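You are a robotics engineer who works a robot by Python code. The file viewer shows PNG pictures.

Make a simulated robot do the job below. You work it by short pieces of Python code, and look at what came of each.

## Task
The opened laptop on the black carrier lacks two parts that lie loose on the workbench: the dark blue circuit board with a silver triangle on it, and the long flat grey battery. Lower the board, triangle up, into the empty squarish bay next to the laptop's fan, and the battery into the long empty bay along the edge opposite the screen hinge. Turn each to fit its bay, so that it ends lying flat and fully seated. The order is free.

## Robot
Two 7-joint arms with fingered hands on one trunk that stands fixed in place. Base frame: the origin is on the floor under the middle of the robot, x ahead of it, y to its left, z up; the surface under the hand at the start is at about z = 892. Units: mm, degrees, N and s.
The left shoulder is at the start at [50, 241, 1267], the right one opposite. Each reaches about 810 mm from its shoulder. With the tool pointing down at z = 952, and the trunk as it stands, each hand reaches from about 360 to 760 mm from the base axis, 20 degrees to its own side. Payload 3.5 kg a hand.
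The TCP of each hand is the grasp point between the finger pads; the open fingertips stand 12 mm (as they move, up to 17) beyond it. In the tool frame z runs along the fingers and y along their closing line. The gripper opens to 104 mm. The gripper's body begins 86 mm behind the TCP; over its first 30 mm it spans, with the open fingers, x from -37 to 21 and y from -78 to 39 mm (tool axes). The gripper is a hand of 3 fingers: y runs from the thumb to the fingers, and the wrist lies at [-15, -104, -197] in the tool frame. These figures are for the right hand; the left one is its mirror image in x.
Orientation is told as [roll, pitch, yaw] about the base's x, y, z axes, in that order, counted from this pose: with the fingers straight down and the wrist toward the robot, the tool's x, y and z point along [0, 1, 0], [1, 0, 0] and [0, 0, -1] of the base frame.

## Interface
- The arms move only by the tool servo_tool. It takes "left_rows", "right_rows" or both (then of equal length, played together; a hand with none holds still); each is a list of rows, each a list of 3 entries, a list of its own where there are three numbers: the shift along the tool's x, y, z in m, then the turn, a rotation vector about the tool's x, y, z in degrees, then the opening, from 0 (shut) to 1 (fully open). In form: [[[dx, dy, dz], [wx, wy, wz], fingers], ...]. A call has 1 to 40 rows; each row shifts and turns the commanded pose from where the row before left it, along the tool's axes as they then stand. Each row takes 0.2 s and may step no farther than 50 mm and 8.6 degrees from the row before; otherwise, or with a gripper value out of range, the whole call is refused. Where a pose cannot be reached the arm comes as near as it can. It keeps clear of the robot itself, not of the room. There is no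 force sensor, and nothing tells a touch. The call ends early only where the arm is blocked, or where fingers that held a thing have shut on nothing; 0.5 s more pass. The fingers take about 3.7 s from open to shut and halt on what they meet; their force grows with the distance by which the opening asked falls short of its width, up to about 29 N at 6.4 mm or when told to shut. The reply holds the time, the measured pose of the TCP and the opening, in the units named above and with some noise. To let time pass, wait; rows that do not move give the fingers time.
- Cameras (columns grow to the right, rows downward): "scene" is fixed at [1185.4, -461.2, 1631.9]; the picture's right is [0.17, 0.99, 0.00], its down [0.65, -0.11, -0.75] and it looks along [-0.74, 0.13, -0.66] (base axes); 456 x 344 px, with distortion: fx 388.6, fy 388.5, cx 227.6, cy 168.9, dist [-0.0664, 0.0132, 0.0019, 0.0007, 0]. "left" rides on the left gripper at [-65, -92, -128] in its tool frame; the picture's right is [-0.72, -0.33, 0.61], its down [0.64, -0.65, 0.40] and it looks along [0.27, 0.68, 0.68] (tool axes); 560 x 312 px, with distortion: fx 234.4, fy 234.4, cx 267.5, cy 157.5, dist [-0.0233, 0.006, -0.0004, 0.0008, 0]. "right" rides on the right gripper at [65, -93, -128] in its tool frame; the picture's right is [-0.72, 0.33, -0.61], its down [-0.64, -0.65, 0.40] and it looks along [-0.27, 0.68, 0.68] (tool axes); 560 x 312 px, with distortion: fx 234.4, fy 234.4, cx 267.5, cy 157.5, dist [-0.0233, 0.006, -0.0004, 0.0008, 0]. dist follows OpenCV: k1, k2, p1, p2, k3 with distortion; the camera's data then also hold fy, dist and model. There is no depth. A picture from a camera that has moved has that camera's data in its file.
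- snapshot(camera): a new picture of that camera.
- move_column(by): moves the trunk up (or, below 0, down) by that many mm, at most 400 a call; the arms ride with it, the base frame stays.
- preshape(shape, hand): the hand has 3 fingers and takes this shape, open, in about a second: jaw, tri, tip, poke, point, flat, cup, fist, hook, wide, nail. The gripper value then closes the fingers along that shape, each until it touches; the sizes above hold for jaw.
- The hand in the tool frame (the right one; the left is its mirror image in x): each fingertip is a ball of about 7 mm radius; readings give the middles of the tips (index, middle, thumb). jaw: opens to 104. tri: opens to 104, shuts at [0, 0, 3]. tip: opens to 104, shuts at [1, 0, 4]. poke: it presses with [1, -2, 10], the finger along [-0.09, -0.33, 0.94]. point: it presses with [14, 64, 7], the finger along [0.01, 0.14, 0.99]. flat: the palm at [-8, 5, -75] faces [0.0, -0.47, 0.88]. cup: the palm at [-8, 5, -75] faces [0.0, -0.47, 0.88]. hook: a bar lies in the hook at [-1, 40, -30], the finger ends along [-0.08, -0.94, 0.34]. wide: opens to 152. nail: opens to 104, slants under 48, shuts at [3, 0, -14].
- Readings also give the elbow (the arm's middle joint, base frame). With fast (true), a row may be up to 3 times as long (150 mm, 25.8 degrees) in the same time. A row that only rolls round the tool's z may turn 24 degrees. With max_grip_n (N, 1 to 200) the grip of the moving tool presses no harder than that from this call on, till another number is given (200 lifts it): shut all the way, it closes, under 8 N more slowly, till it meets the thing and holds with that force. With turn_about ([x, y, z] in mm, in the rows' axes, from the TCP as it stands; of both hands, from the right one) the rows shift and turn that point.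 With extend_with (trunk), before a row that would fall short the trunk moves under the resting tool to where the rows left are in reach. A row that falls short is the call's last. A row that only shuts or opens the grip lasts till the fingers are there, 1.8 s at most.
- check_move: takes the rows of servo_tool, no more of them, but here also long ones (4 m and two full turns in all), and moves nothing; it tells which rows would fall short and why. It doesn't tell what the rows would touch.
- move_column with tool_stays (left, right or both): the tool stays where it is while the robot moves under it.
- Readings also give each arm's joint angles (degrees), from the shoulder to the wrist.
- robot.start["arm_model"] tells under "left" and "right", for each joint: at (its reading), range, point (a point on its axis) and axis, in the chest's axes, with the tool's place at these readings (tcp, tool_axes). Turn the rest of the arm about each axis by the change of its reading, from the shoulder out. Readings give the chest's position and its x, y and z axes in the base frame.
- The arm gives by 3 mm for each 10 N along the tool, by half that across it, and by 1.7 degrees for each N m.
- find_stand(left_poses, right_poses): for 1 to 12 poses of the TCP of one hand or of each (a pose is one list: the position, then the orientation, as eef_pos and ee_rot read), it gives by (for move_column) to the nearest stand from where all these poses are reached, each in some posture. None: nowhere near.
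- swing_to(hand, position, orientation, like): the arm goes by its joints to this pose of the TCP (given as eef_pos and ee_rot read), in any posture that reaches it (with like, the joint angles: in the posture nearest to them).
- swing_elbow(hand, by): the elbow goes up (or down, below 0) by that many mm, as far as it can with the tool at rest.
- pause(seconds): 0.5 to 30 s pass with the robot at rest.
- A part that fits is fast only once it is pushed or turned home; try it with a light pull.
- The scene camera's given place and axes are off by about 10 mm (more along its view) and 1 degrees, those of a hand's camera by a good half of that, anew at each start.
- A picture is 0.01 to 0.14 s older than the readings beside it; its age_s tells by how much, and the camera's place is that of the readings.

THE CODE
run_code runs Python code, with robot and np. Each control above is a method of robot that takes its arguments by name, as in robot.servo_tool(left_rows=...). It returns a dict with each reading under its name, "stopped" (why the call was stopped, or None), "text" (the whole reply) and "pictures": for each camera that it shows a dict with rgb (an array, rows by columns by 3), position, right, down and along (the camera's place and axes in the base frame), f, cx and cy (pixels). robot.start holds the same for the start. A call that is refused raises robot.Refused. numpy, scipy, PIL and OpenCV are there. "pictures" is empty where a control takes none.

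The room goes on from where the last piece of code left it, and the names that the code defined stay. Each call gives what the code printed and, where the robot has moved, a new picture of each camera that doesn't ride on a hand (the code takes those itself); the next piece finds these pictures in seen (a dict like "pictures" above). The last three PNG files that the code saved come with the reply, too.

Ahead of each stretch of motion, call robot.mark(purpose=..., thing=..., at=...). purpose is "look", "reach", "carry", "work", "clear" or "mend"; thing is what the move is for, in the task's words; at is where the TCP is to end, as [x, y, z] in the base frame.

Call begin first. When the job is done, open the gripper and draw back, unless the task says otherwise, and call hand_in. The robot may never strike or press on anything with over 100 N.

Request:
begin()

```text
The code runs in /workdir/runs/start0.
time: 0.0
left_eef_pos: [565.7, -21.2, 1251.6]
left_ee_rot: [-0.1, 0.1, 0.0]
left_gripper_width: 103.6
left_shape: jaw
left_fingertips: [[-5.7, 57.3, 2.8], [11.4, 59.0, 4.2], [0.1, -59.5, 2.4]]
left_joint angles: [88.1, -13.0, -33.7, 67.5, 17.1, -112.3, 39.3]
left_elbow: [341.3, 158.0, 1257.2]
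right_eef_pos: [329.0, -424.0, 1240.3]
right_ee_rot: [0.0, 0.0, 0.1]
right_gripper_width: 103.6
right_shape: jaw
right_fingertips: [[5.3, 58.3, 2.3], [-11.8, 58.5, 4.7], [0.5, -59.6, 2.0]]
right_joint angles: [0.7, 79.4, 53.1, 126.0, 90.3, -104.0, 28.2]
right_elbow: [65.1, -540.5, 1228.3]
trunk travel left (down, up): [-362.0, 392.0]
chest position: [30.2, 0.5, 1268.8]
chest axes: [[0.9966, 0.0, -0.0829], [0.0, 1.0, 0.0], [0.0829, 0.0, 0.9966]]
at 0 s; pictures: scene
```

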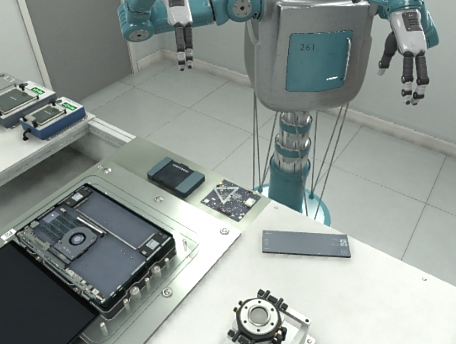

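```python
import numpy as np, cv2, json
from PIL import Image
print(robot.start.keys())
print(robot.start['arm_model'])
P={}
for c in ['scene','left','right']:
    r=robot.snapshot(camera=c)
    p=r['pictures'][c]; P[c]=p
    print(c,{k:v for k,v in p.items() if k!='rgb'})
    im=Image.fromarray(p['rgb']); im=im.resize((im.width*3,im.height*3),Image.LANCZOS); im.save(f'{c}0.png')
print(r['text'])
```

```text
dict_keys(['stopped', 'text', 'time', 'left_eef_pos', 'left_ee_rot', 'left_gripper_width', 'left_shape', 'left_fingertips', 'left_joint angles', 'left_elbow', 'right_eef_pos', 'right_ee_rot', 'right_gripper_width', 'right_shape', 'right_fingertips', 'right_joint angles', 'right_elbow', 'trunk travel left (down, up)', 'chest position', 'chest axes', 'pictures', 'arm_model'])
{'left': {'at': [88.13, -13.03, -33.7, 67.53, 17.1, -112.32, 39.28], 'range': [[-66.0, 170.0], [-23.0, 147.0], [-147.0, 147.0], [2.0, 144.0], [-164.0, 164.0], [-115.0, 115.0], [-172.0, 172.0]], 'point': [[20.0, 173.5, 0.0], [20.0, 240.5, 0.0], [108.1, 220.1, -2.9], [310.9, 157.0, 14.4], [362.9, 104.7, 72.1], [416.2, -6.1, 216.0], [452.8, -6.1, 174.9]], 'axis': [[0.0, -1.0, 0.0], [0.0327, 0.0, 0.9995], [-0.9737, 0.2255, 0.0318], [-0.2057, -0.8105, -0.5484], [-0.2817, 0.5857, -0.76], [-0.4721, -0.7742, -0.4216], [-0.6657, -0.0004, 0.7462]], 'slides': [False, False, False, False, False, False, False], 'tcp': [536.6, -21.2, 28.0], 'tool_axes': [[-0.0004, 1.0, 0.0002], [0.9966, 0.0003, 0.0826], [0.0826, 0.0003, -0.9966]]}, 'right': {'at': [0.72, 79.44, 53.08, 125.96, 90.26, -103.96, 28.15], 'range': [[-66.0, 170.0], [-23.0, 147.0], [-147.0, 147.0], [2.0, 144.0], [-164.0, 164.0], [-115.0, 115.0], [-172.0, 172.0]], 'point': [[20.0, -173.5, 0.0], [20.0, -240.5, 0.0], [20.2, -329.5, -16.6], [37.7, -541.2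, -32.5], [90.2, -525.7, 43.4], [180.5, -438.8, 185.4], [217.1, -438.8, 144.4]], 'axis': [[0.0, -1.0, 0.0], [-0.9999, 0.0, -0.0125], [0.0023, -0.9831, -0.1833], [-0.8067, -0.1101, 0.5806], [0.4769, 0.4588, 0.7497], [0.3525, -0.8812, 0.315], [0.6663, 0.0, -0.7457]], 'slides': [False, False, False, False, False, False, False], 'tcp': [301.0, -423.8, -2.5], 'tool_axes': [[-0.0008, 1.0, -0.0007], [0.9965, 0.0008, 0.0834], [0.0834, -0.0006, -0.9965]]}}
scene {'position': array([1185.4, -461.2, 1631.9]), 'right': array([0.1692, 0.9856, 0.    ]), 'down': array([ 0.6474, -0.1111, -0.754 ]), 'along': array([-0.7431,  0.1276, -0.6569]), 'f': 388.6, 'cx': 227.6, 'cy': 168.9, 'fy': 388.5, 'dist': array([-0.0664,  0.0132,  0.0019,  0.0007,  0.    ]), 'model': 'radial', 'age_s': 0.101}
left {'position': array([ 475.6,  -86. , 1379.8]), 'right': array([-0.3266, -0.7182, -0.6143]), 'down': array([-0.6531,  0.6414, -0.4026]), 'along': array([ 0.6832,  0.2697, -0.6786]), 'f': 234.4, 'cx': 267.5, 'cy': 157.5, 'fy': 234.4, 'dist': array([-0.0233,  0.006 , -0.0004,  0.0008,  0.    ]), 'model': 'radial', 'age_s': 0.027}
right {'position': array([ 237.7, -359. , 1368.9]), 'right': array([ 0.3266, -0.7182,  0.6145]), 'down': array([-0.6526, -0.6416, -0.4031]), 'along': array([ 0.6838, -0.2694, -0.6782]), 'f': 234.4, 'cx': 267.5, 'cy': 157.5, 'fy': 234.4, 'dist': array([-0.0233,  0.006 , -0.0004,  0.0008,  0.    ]), 'model': 'radial', 'age_s': 0.03}
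taken
at 0 s; pictures: scene0.png, left0.png, right0.png
```

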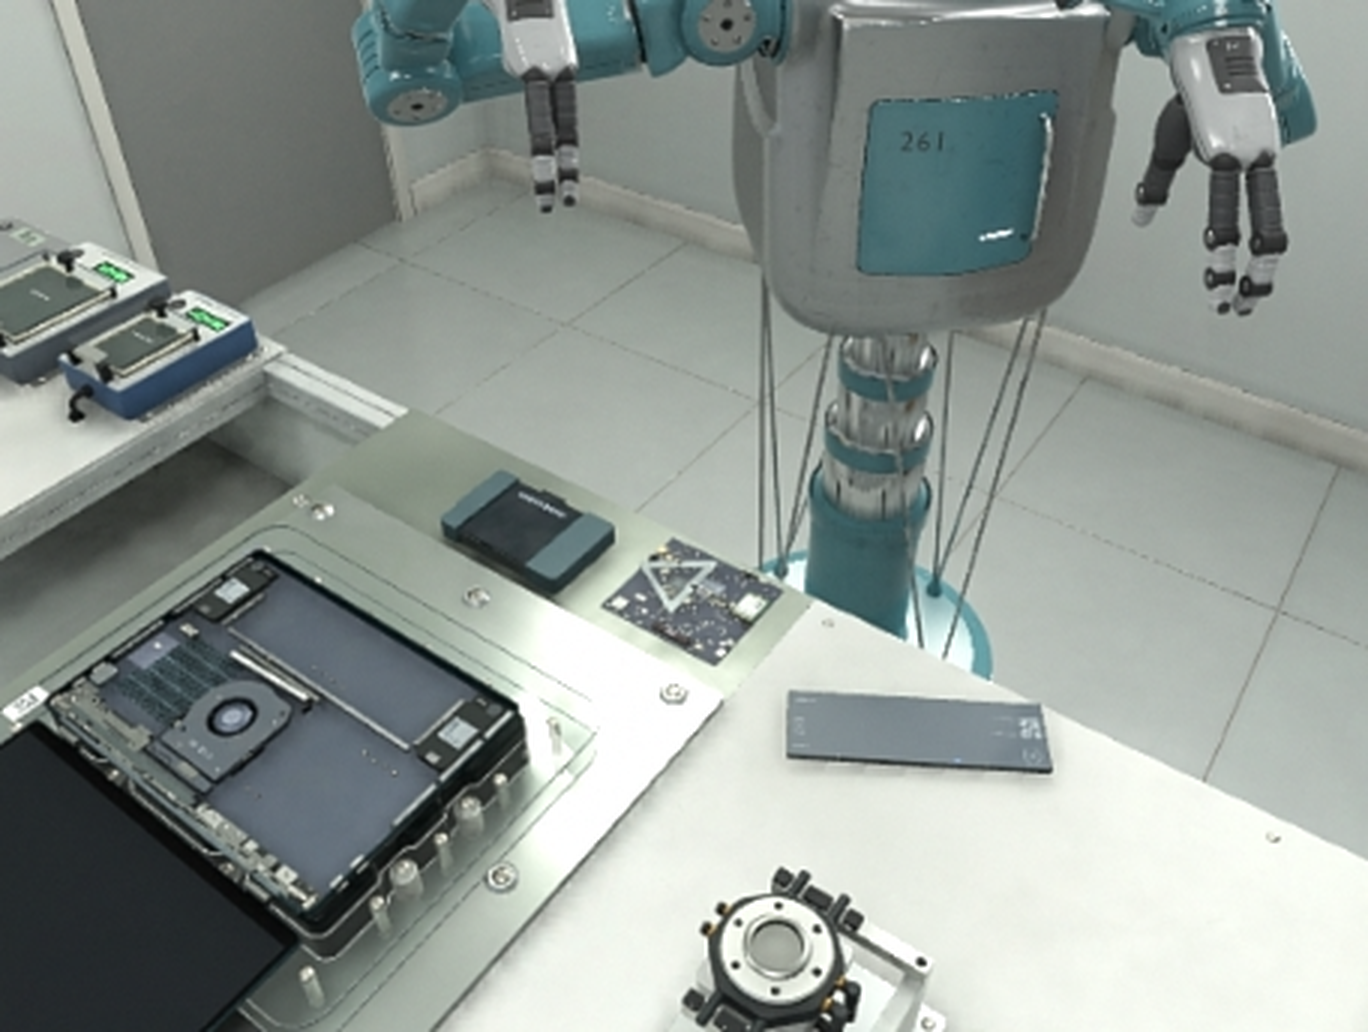

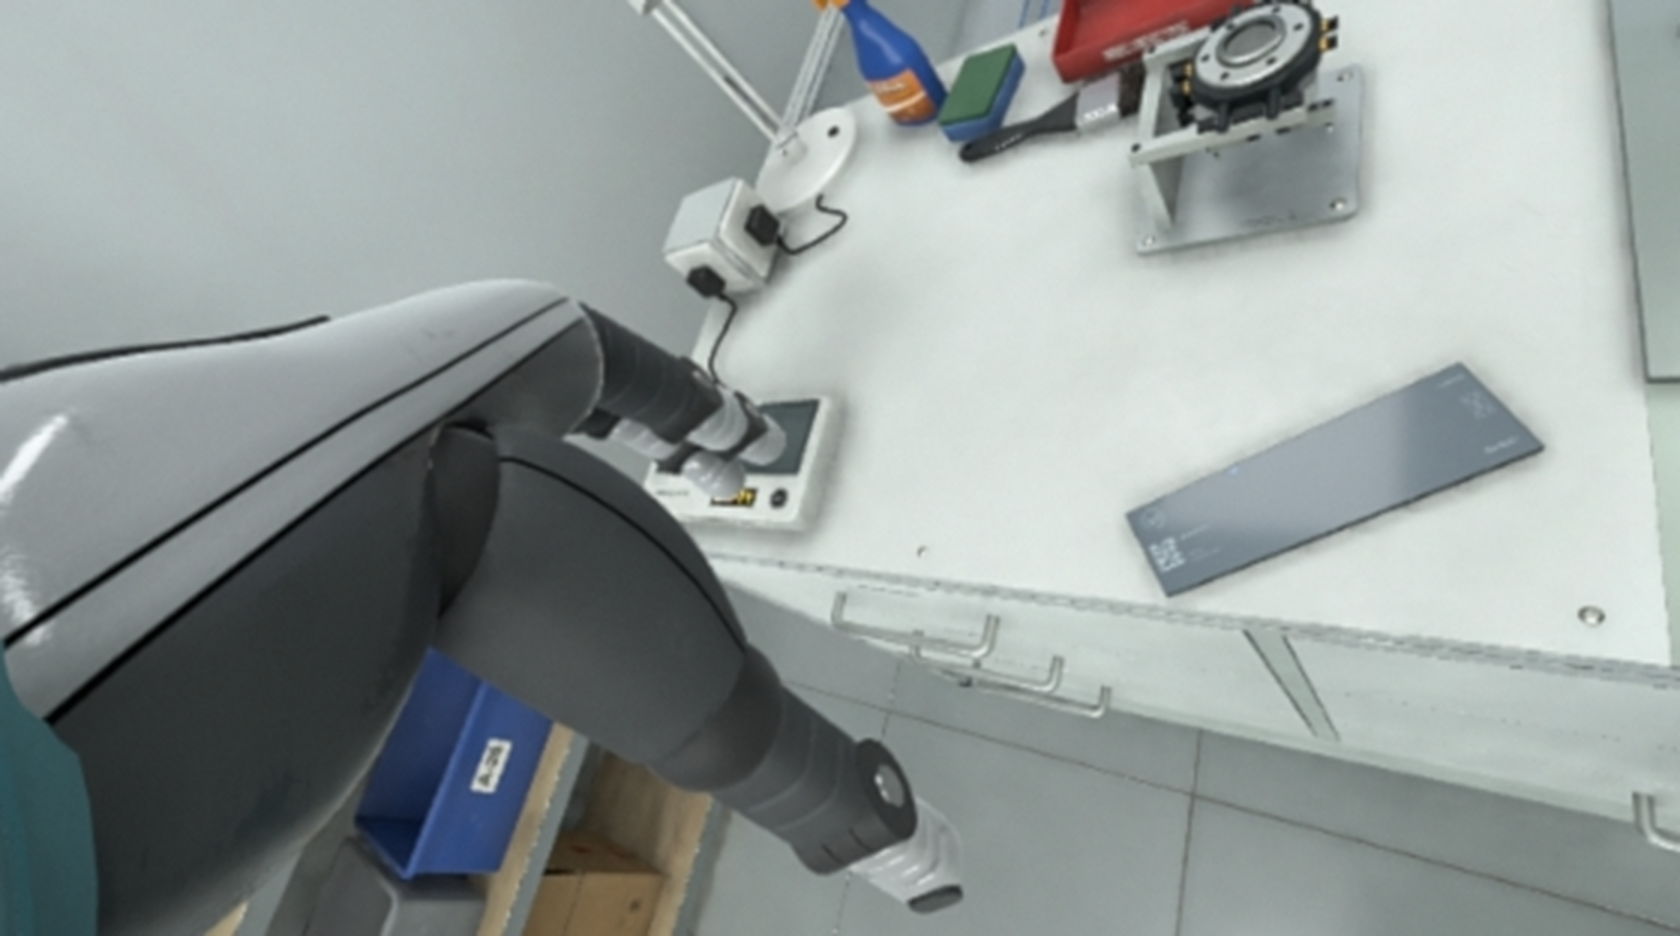

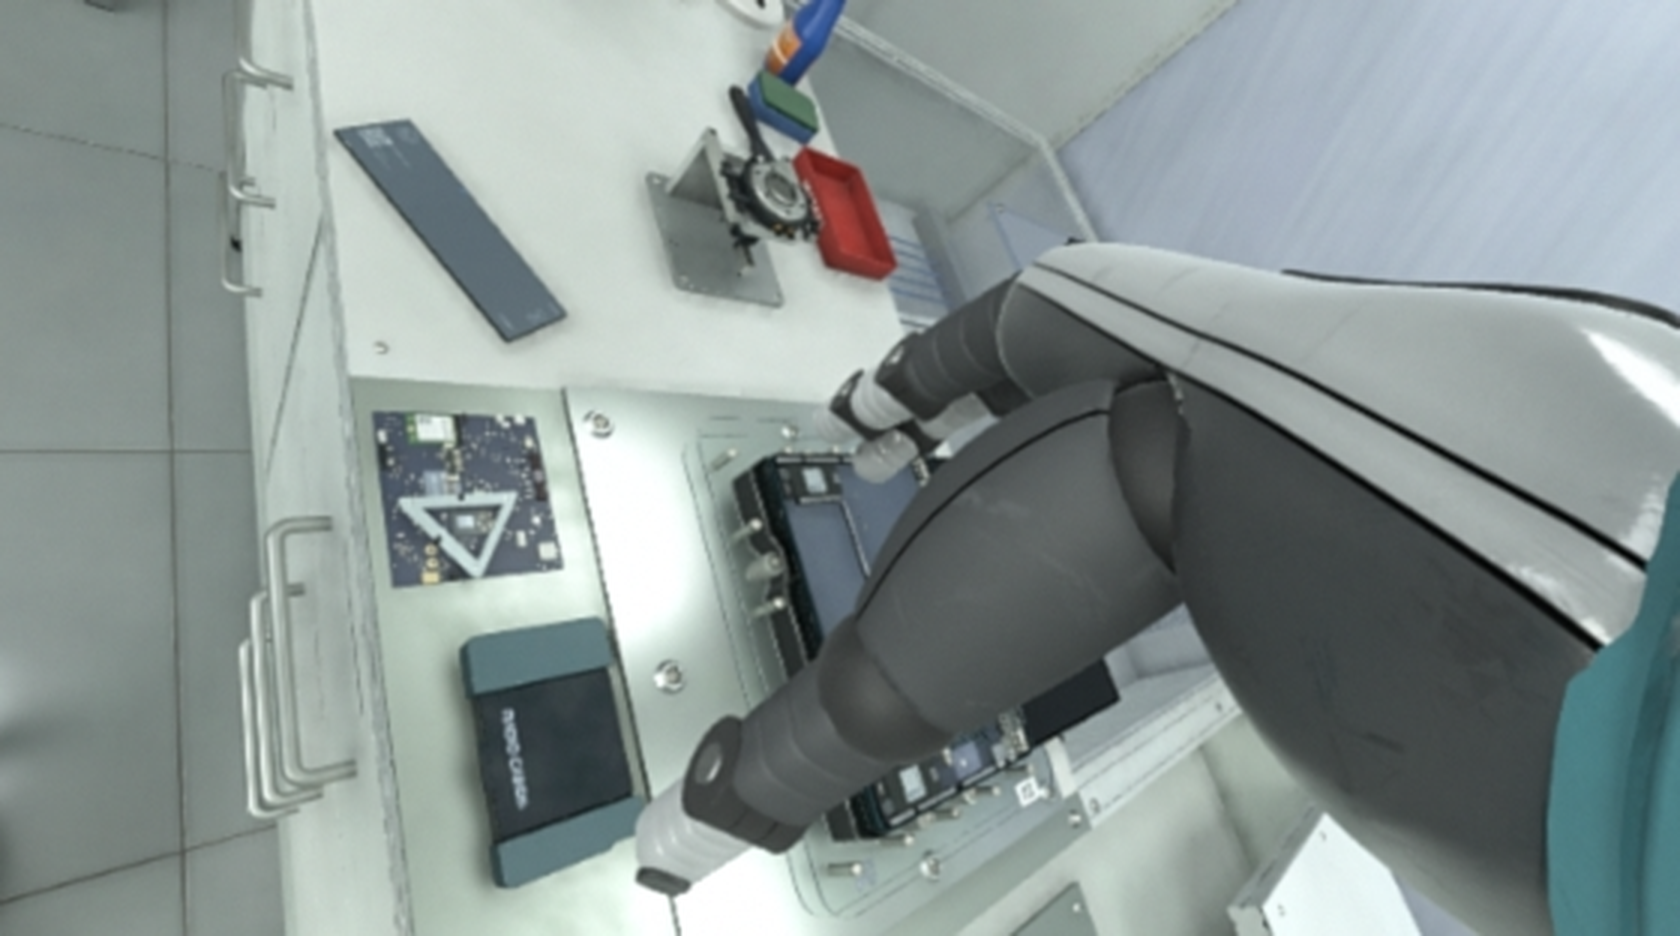

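```python
def snap(c,n=6):
    ims=[];ps=[]
    for i in range(n):
        p=robot.snapshot(camera=c)['pictures'][c]; ims.append(p['rgb'].astype(np.float32)); ps.append(p)
    p=dict(ps[-1]); p['rgb']=np.mean(ims,0)
    for k in ['position','right','down','along']: p[k]=np.mean([q[k] for q in ps],0)
    return p
def Kof(p): return np.array([[p['f'],0,p['cx']],[0,p.get('fy',p['f']),p['cy']],[0,0,1]])
def Rof(p):
    R=np.array([p['right'],p['down'],p['along']]); U,_,V=np.linalg.svd(R); return U@V
def ray(p,uv):
    n=cv2.undistortPoints(np.array(uv,float).reshape(-1,1,2),Kof(p),np.array(p['dist'],float)).reshape(-1,2)
    d=np.c_[n,np.ones(len(n))]@Rof(p); return d/np.linalg.norm(d,axis=1)[:,None]
def onz(p,uv,z):
    d=ray(p,uv); t=(z-p['position'][2])/d[:,2]; return p['position']+d*t[:,None]
def proj(p,X):
    X=np.array(X,float).reshape(-1,3); Xc=(X-p['position'])@Rof(p).T
    return cv2.projectPoints(Xc,np.zeros(3),np.zeros(3),Kof(p),np.array(p['dist'],float))[0].reshape(-1,2)
def tri(obs):
    A=np.zeros((3,3));b=np.zeros(3)
    for p,uv in obs:
        d=ray(p,[uv])[0];M=np.eye(3)-np.outer(d,d);A+=M;b+=M@p['position']
    X=np.linalg.solve(A,b)
    return X,[np.round(proj(p,X)[0]-uv,1) for p,uv in obs]
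def crop(p,box,s,name,gam=1.0,grid=10,pts=None):
    x0,y0,x1,y1=box
    im=np.clip(p['rgb'],0,255).astype(np.float32)/255
    M=np.array([[s,0,-x0*s],[0,s,-y0*s]],float)
    o=cv2.warpAffine(im,M,(int((x1-x0)*s),int((y1-y0)*s)),flags=cv2.INTER_CUBIC)
    o=(np.clip(o,0,1)**gam*255).astype(np.uint8).copy()
    if grid:
        for x in range(int(np.ceil(x0/grid))*grid,x1,grid):
            cv2.line(o,(int((x-x0)*s),0),(int((x-x0)*s),8),(255,0,0),1);cv2.putText(o,str(x),(int((x-x0)*s)-12,22),0,0.4,(255,0,0),1)
        for y in range(int(np.ceil(y0/grid))*grid,y1,grid):
            cv2.line(o,(0,int((y-y0)*s)),(8,int((y-y0)*s)),(255,0,0),1);cv2.putText(o,str(y),(10,int((y-y0)*s)+4),0,0.4,(255,0,0),1)
    if pts is not None:
        for u,v in pts: cv2.circle(o,(int(round((u-x0)*s)),int(round((v-y0)*s))),3,(255,0,0),1)
    Image.fromarray(o).save(name)
def ortho(p,box,z,s,name=None,gam=1.0,grid=10,polys=None):
    # top view: picture up=+x, picture left=+y
    x0,x1,y0,y1=box
    W=int((y1-y0)*s);H=int((x1-x0)*s)
    yy,xx=np.meshgrid(y1-np.arange(W)/s,x1-np.arange(H)/s)
    X=np.stack([xx,yy,np.full_like(xx,z)],-1).reshape(-1,3)
    Xc=(X-p['position'])@Rof(p).T
    a=Xc[:,0]/Xc[:,2];b=Xc[:,1]/Xc[:,2];r2=a*a+b*b;k1,k2,p1,p2,k3=p['dist']
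    f=1+k1*r2+k2*r2**2
    u=(a*f+2*p1*a*b+p2*(r2+2*a*a))*p['f']+p['cx'];v=(b*f+p1*(r2+2*b*b)+2*p2*a*b)*p['fy']+p['cy']
    u[Xc[:,2]<=0]=-99
    o=cv2.remap(np.clip(p['rgb'],0,255).astype(np.float32)/255,u.reshape(H,W).astype(np.float32),v.reshape(H,W).astype(np.float32),cv2.INTER_CUBIC)
    o=(np.clip(o,0,1)**gam*255).astype(np.uint8).copy()
    if grid:
        for y in range(int(np.ceil(y0/grid))*grid,int(y1),grid):
            c=int((y1-y)*s);cv2.line(o,(c,0),(c,8),(255,0,0),1);cv2.putText(o,str(y),(c-16,22),0,0.38,(255,0,0),1)
        for x in range(int(np.ceil(x0/grid))*grid,int(x1),grid):
            c=int((x1-x)*s);cv2.line(o,(0,c),(8,c),(255,0,0),1);cv2.putText(o,str(x),(10,c+4),0,0.38,(255,0,0),1)
    if polys is not None:
        for q in polys:
            q=np.array(q);pp=np.c_[(y1-q[:,1])*s,(x1-q[:,0])*s]
            cv2.polylines(o,[np.round(pp*8).astype(np.int32)],True,(255,60,0),1,cv2.LINE_AA,3)
    if name: Image.fromarray(o).save(name)
    return o
S0=snap('scene',10);L0=snap('left',10);R0=snap('right',10)
crop(S0,(190,170,280,230),14,'a.png')
crop(R0,(110,125,200,205),13,'b.png')
crop(S0,(10,170,190,320),7,'c.png',gam=0.7)
```

```text
at 0 s; pictures: a.png, b.png, c.png
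```

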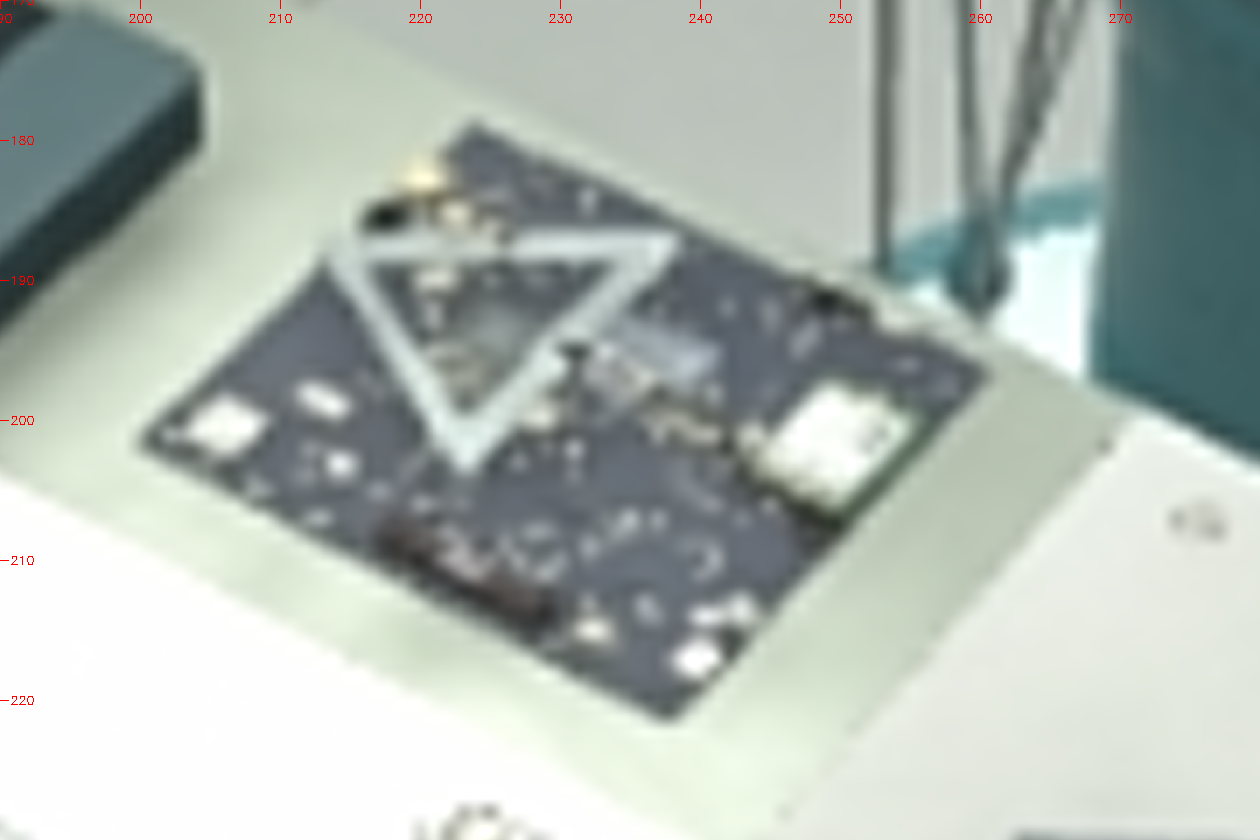

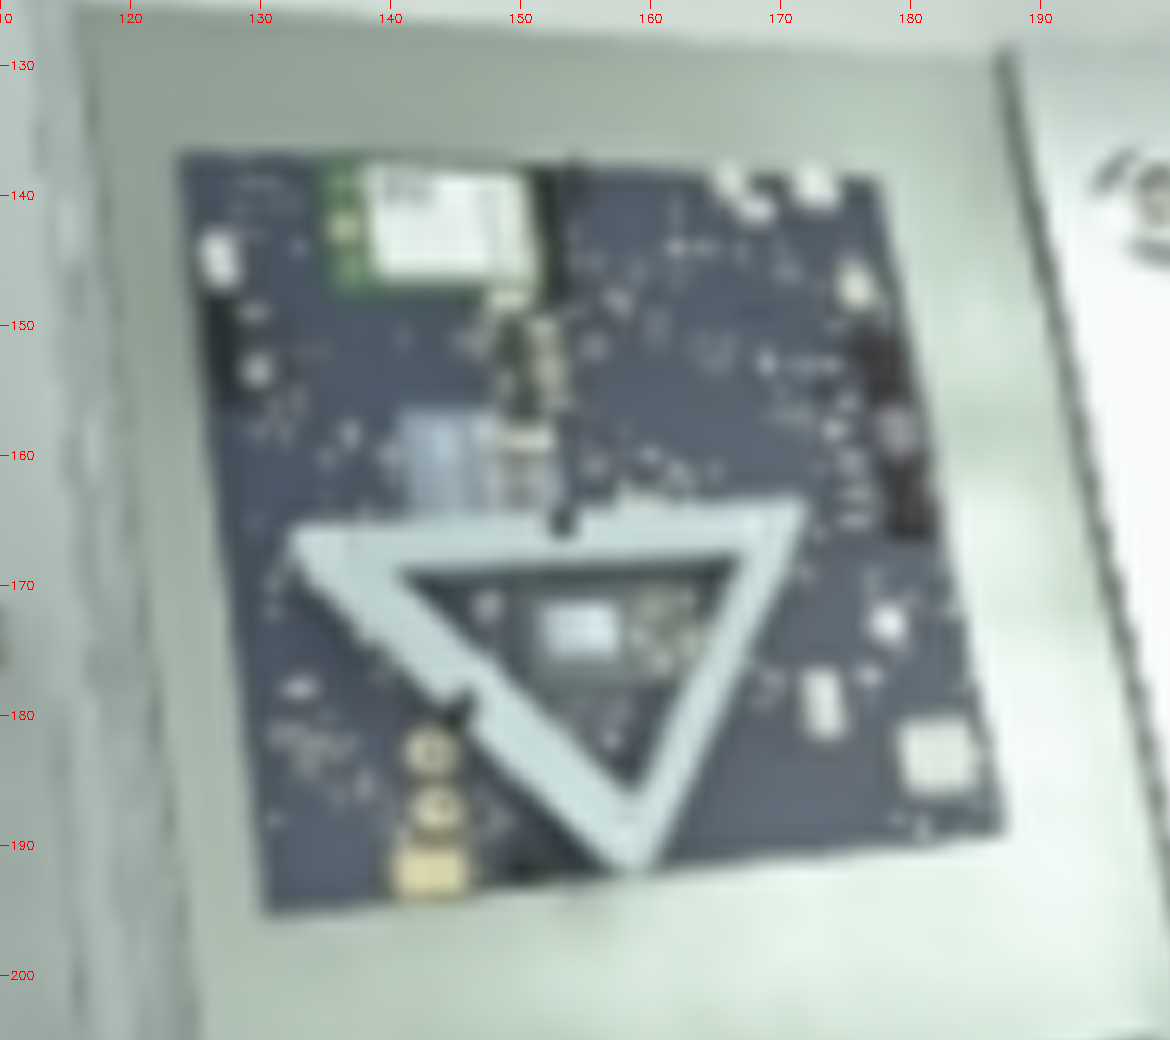

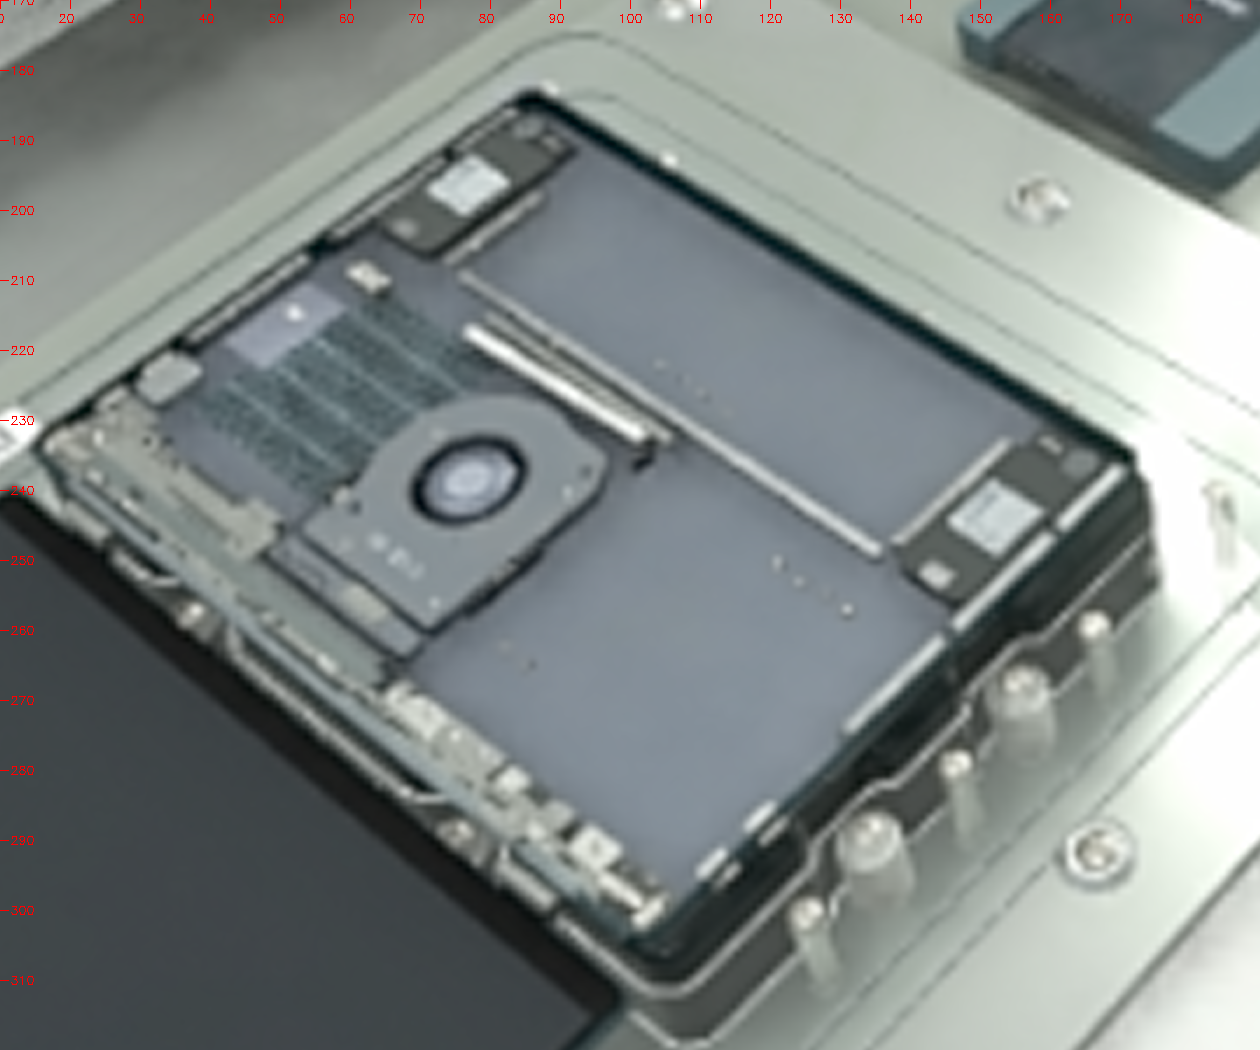

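```python
np.set_printoptions(precision=1,suppress=True,linewidth=150)
bs=[(223.7,178.4),(261,196.6),(238,221.8),(199.5,201.5)]
br=[(130.3,195.8),(123.6,136.5),(177.5,138.6),(187.5,189.2)]
for a,b in zip(bs,br): print(tri([(S0,a),(R0,b)]))
for a,b in zip([(212.8,187.3),(239,186.5),(223.3,204)],[(159.5,192.5),(132.2,165.8),(172.2,163.2)]): print('tri',tri([(S0,a),(R0,b)]))
print(onz(S0,bs,894));print(onz(R0,br,894))
crop(S0,(255,220,360,265),12,'a.png')
crop(R0,(100,30,200,125),10,'b.png')
crop(L0,(365,110,525,210),8,'c.png')
```

```text
(array([ 398.8, -337.7,  903.2]), [array([-0.2,  0. ]), array([-0.3, -0.2])])
(array([ 484.5, -251.7,  901.9]), [array([-0.2,  0. ]), array([-0.2, -0.2])])
(array([ 560.6, -327.7,  902.2]), [array([ 0.1, -0. ]), array([0., 0.])])
(array([ 476.2, -413.6,  903.3]), [array([0., 0.]), array([0., 0.])])
tri (array([ 433.5, -373.1,  907.5]), [array([-0.2,  0. ]), array([-0.2, -0.2])])
tri (array([ 443.7, -303.3,  908.8]), [array([-0.2,  0. ]), array([-0.2, -0.2])])
tri (array([ 500. , -354.8,  908. ]), [array([-0.,  0.]), array([-0., -0.])])
[[ 388.9 -335.6  894. ]
 [ 476.8 -249.   894. ]
 [ 553.6 -326.3  894. ]
 [ 467.1 -413.1  894. ]]
[[ 401.9 -337.9  894. ]
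 [ 488.6 -250.5  894. ]
 [ 566.3 -327.   894. ]
 [ 480.9 -414.6  894. ]]
at 0 s; pictures: a.png, b.png, c.png
```

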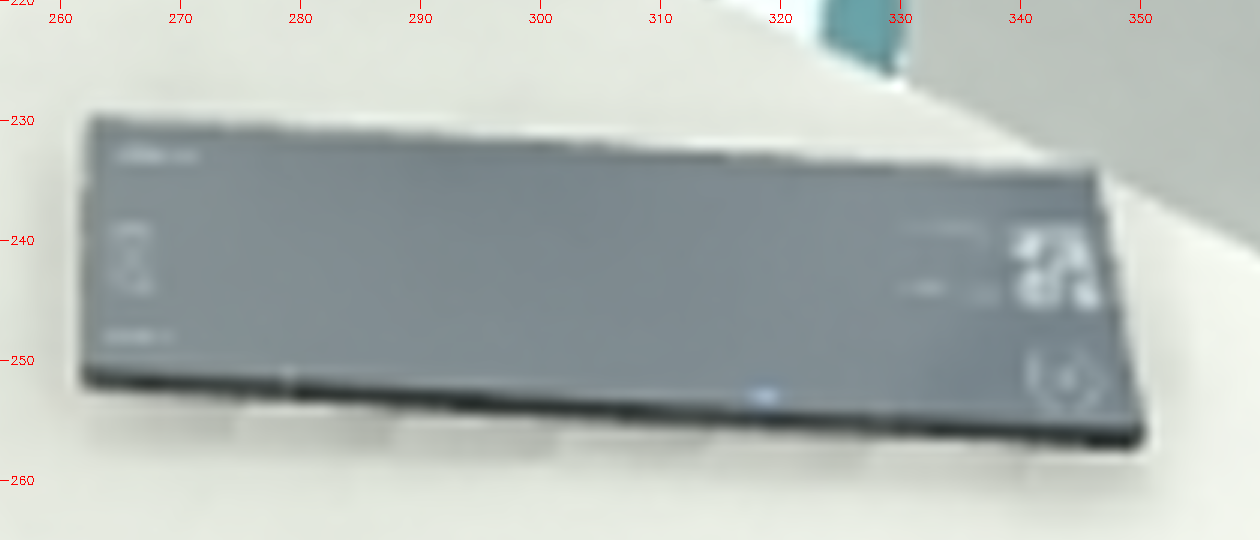

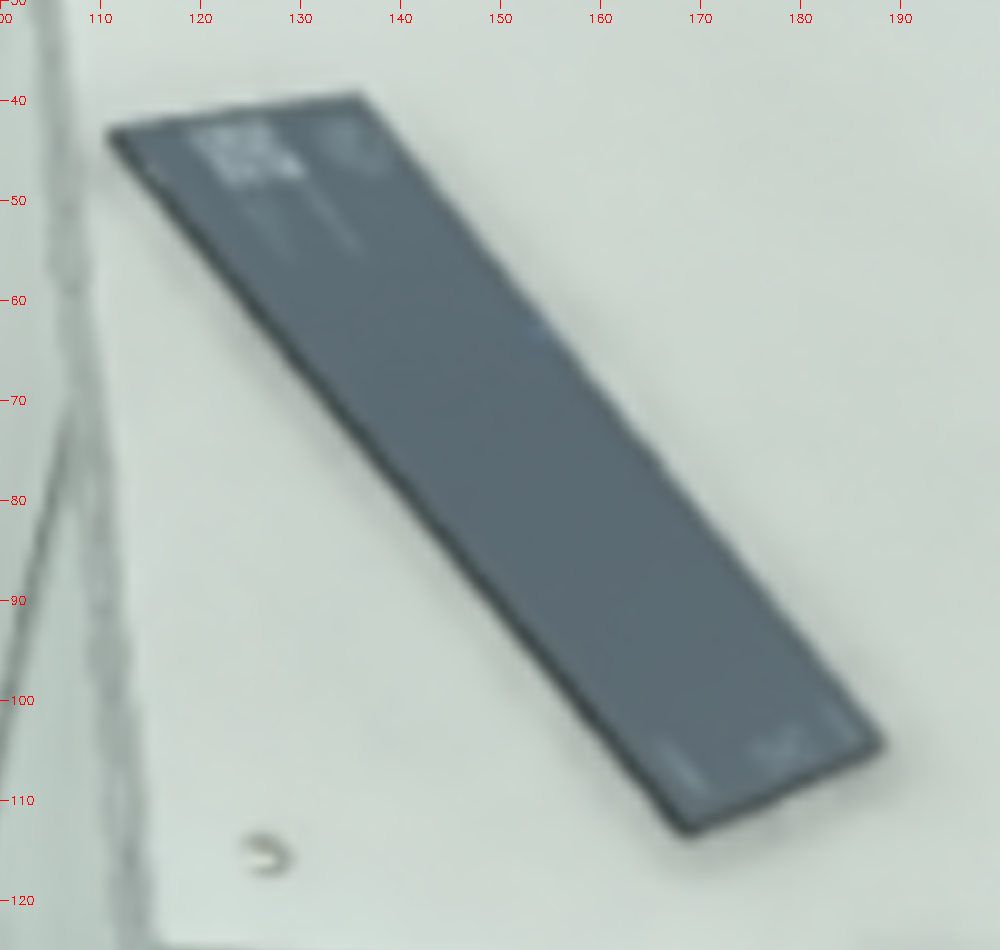

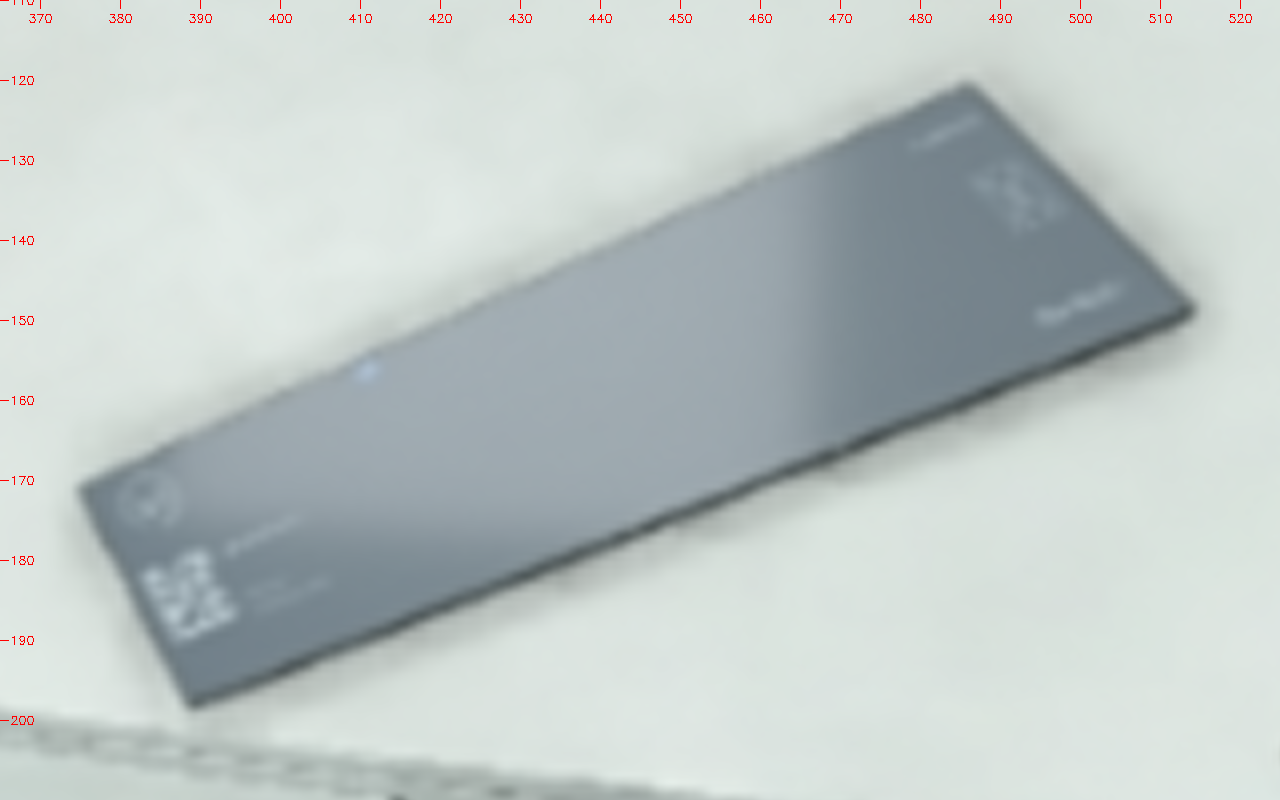

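```python
ts=[(262.3,229.6),(346.4,233.9),(350.5,255.2),(261.6,250.3)]
tr=[(169.0,112.3),(111.3,42.6),(136.1,39),(188.6,103.6)]
tl=[(514.2,147.6),(388.7,197.3),(374.5,170.8),(486.2,119.9)]
B=[]
for a,b,c in zip(ts,tr,tl):
    X,e=tri([(S0,a),(R0,b),(L0,c)]);B.append(X)
    print(X,e,tri([(R0,b),(L0,c)])[0],tri([(S0,a),(L0,c)])[0],tri([(S0,a),(R0,b)])[0])
B=np.array(B);print(np.linalg.norm(B-np.roll(B,1,0),axis=1))
ortho(S0,(330,950,-850,100),900,1.4,'a.png',grid=50)
ortho(S0,(500,900,-760,-360),945,2.8,'b.png',grid=20,gam=0.7)
crop(R0,(230,135,330,235),10,'c.png',gam=0.7)
```

```text
[ 601.5 -274.6  907.6] [array([0.7, 0.5]), array([ 1. , -0.5]), array([2.6, 1.3])] [ 604.4 -274.4  903. ] [ 603.3 -275.   910.6] [ 598.8 -274.7  906.8]
[649.  -81.9 907.9] [array([-0.4,  0.5]), array([ 1.5, -1.1]), array([0.9, 2.2])] [652.5 -81.  902.1] [651.5 -83.3 913.1] [646.3 -80.3 905.5]
[709.5 -96.2 908.2] [array([-0. ,  0.5]), array([ 1.1, -0.9]), array([1. , 1.6])] [713.8 -95.1 902.5] [711.2 -97.3 912.5] [707.1 -95.2 906.1]
[ 661.5 -289.6  908.2] [array([1.2, 0.5]), array([ 1.1, -0.3]), array([2.5, 0.9])] [ 664.8 -288.9  904. ] [ 663.  -290.3  910.7] [ 658.7 -290.   907.3]
[ 61.8 198.5  62.1 199.2]
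at 0 s; pictures: a.png, b.png, c.png
```

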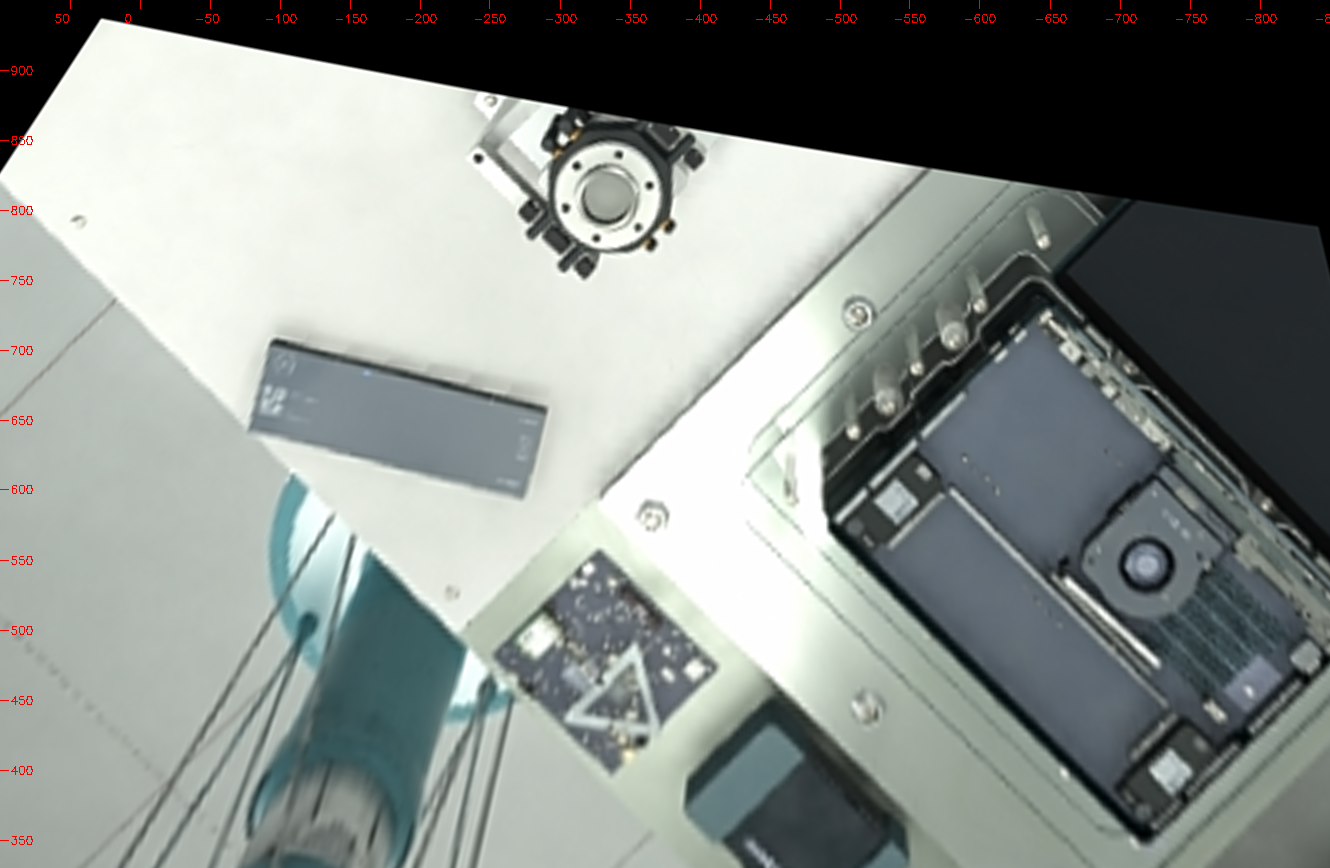

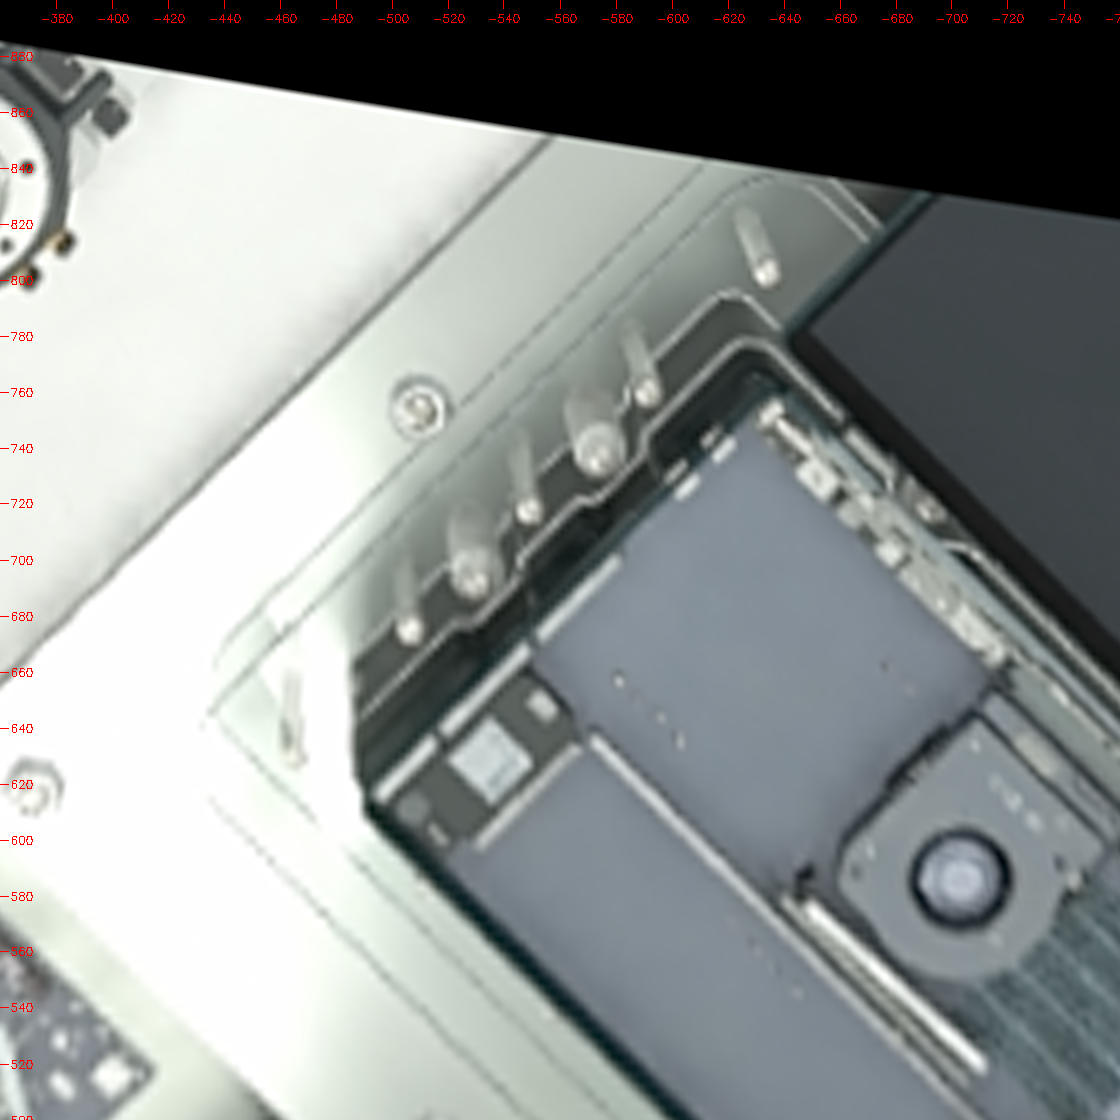

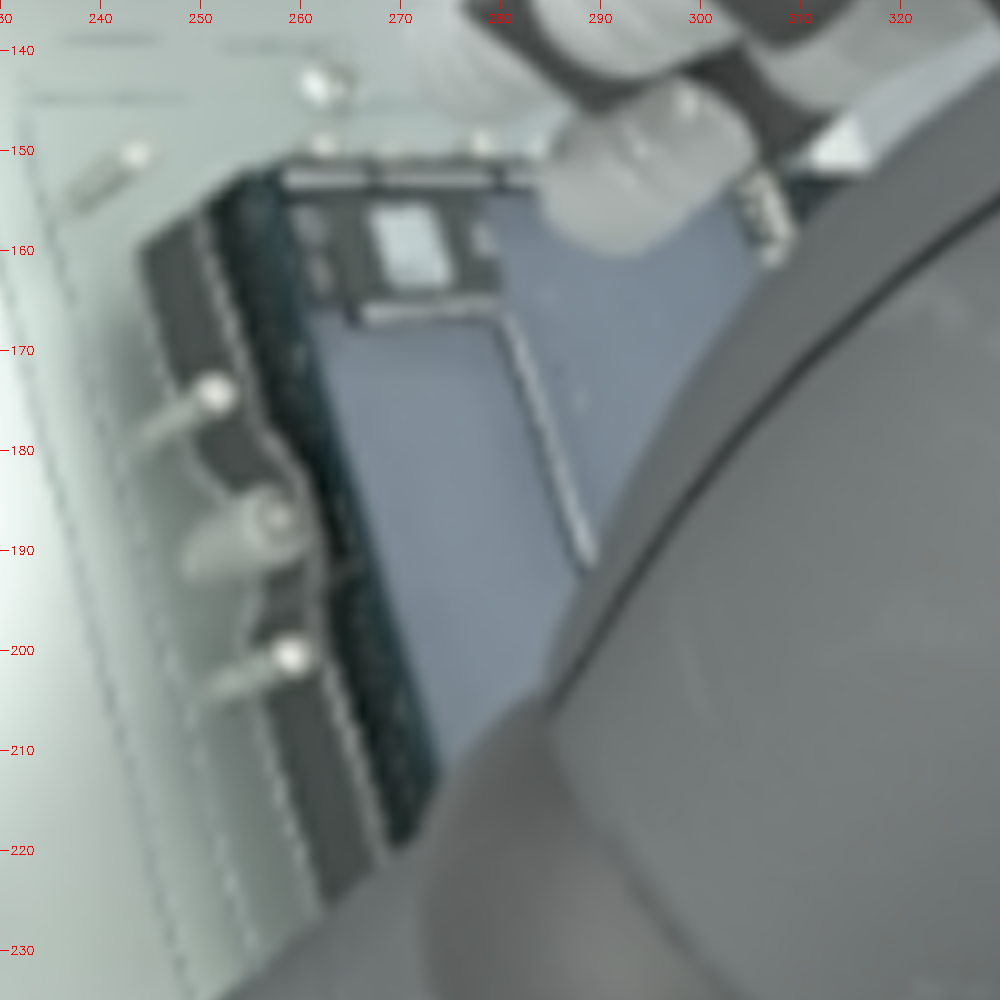

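```python
print(tri([(S0,(152,243.7)),(R0,(271.2,159.6))]))
print(tri([(S0,(76.8,196.3)),(R0,(303.5,261))]))
print('bar end',tri([(S0,(135.6,248.7)),(R0,(280.8,166.5))]))
print('pin',tri([(S0,(166.3,259.3)),(R0,(262.3,149.5))]))
print('pin',tri([(S0,(184,240.5)),(R0,(243.6,150.3))]))
print('screw',tri([(S0,(224.2,230.3)),(R0,(199,140.7))]))
print('screw',tri([(S0,(158.3,198.6)),(R0,(222.7,225))]))
print('tablescrew',tri([(S0,(275.6,207.3)),(R0,(126.5,115.5)),(L0,(530,204.8))]))
crop(R0,(265,215,380,305),10,'c.png',gam=0.7)
```

```text
(array([ 646.4, -531.7,  966.9]), [array([0.6, 0.1]), array([0.4, 0.3])])
(array([ 471.8, -710.1,  967.4]), [array([0.3, 0.1]), array([0.3, 0.2])])
bar end (array([ 653. , -566.2,  965.1]), [array([0.9, 0.2]), array([0.6, 0.4])])
pin (array([ 675.1, -505.1,  944.5]), [array([0.5, 0.1]), array([0.3, 0.3])])
pin (array([ 629.6, -463.3,  943. ]), [array([0.5, 0. ]), array([0.4, 0.3])])
screw (array([ 588.6, -366.5,  910.6]), [array([ 0.2, -0. ]), array([0.1, 0.1])])
screw (array([ 454.9, -518.6,  910.6]), [array([0.1, 0. ]), array([0.1, 0.1])])
tablescrew (array([ 529.7, -223. ,  900.5]), [array([0.2, 0.7]), array([ 0.9, -1. ]), array([3. , 1.9])])
at 0 s; pictures: c.png
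```

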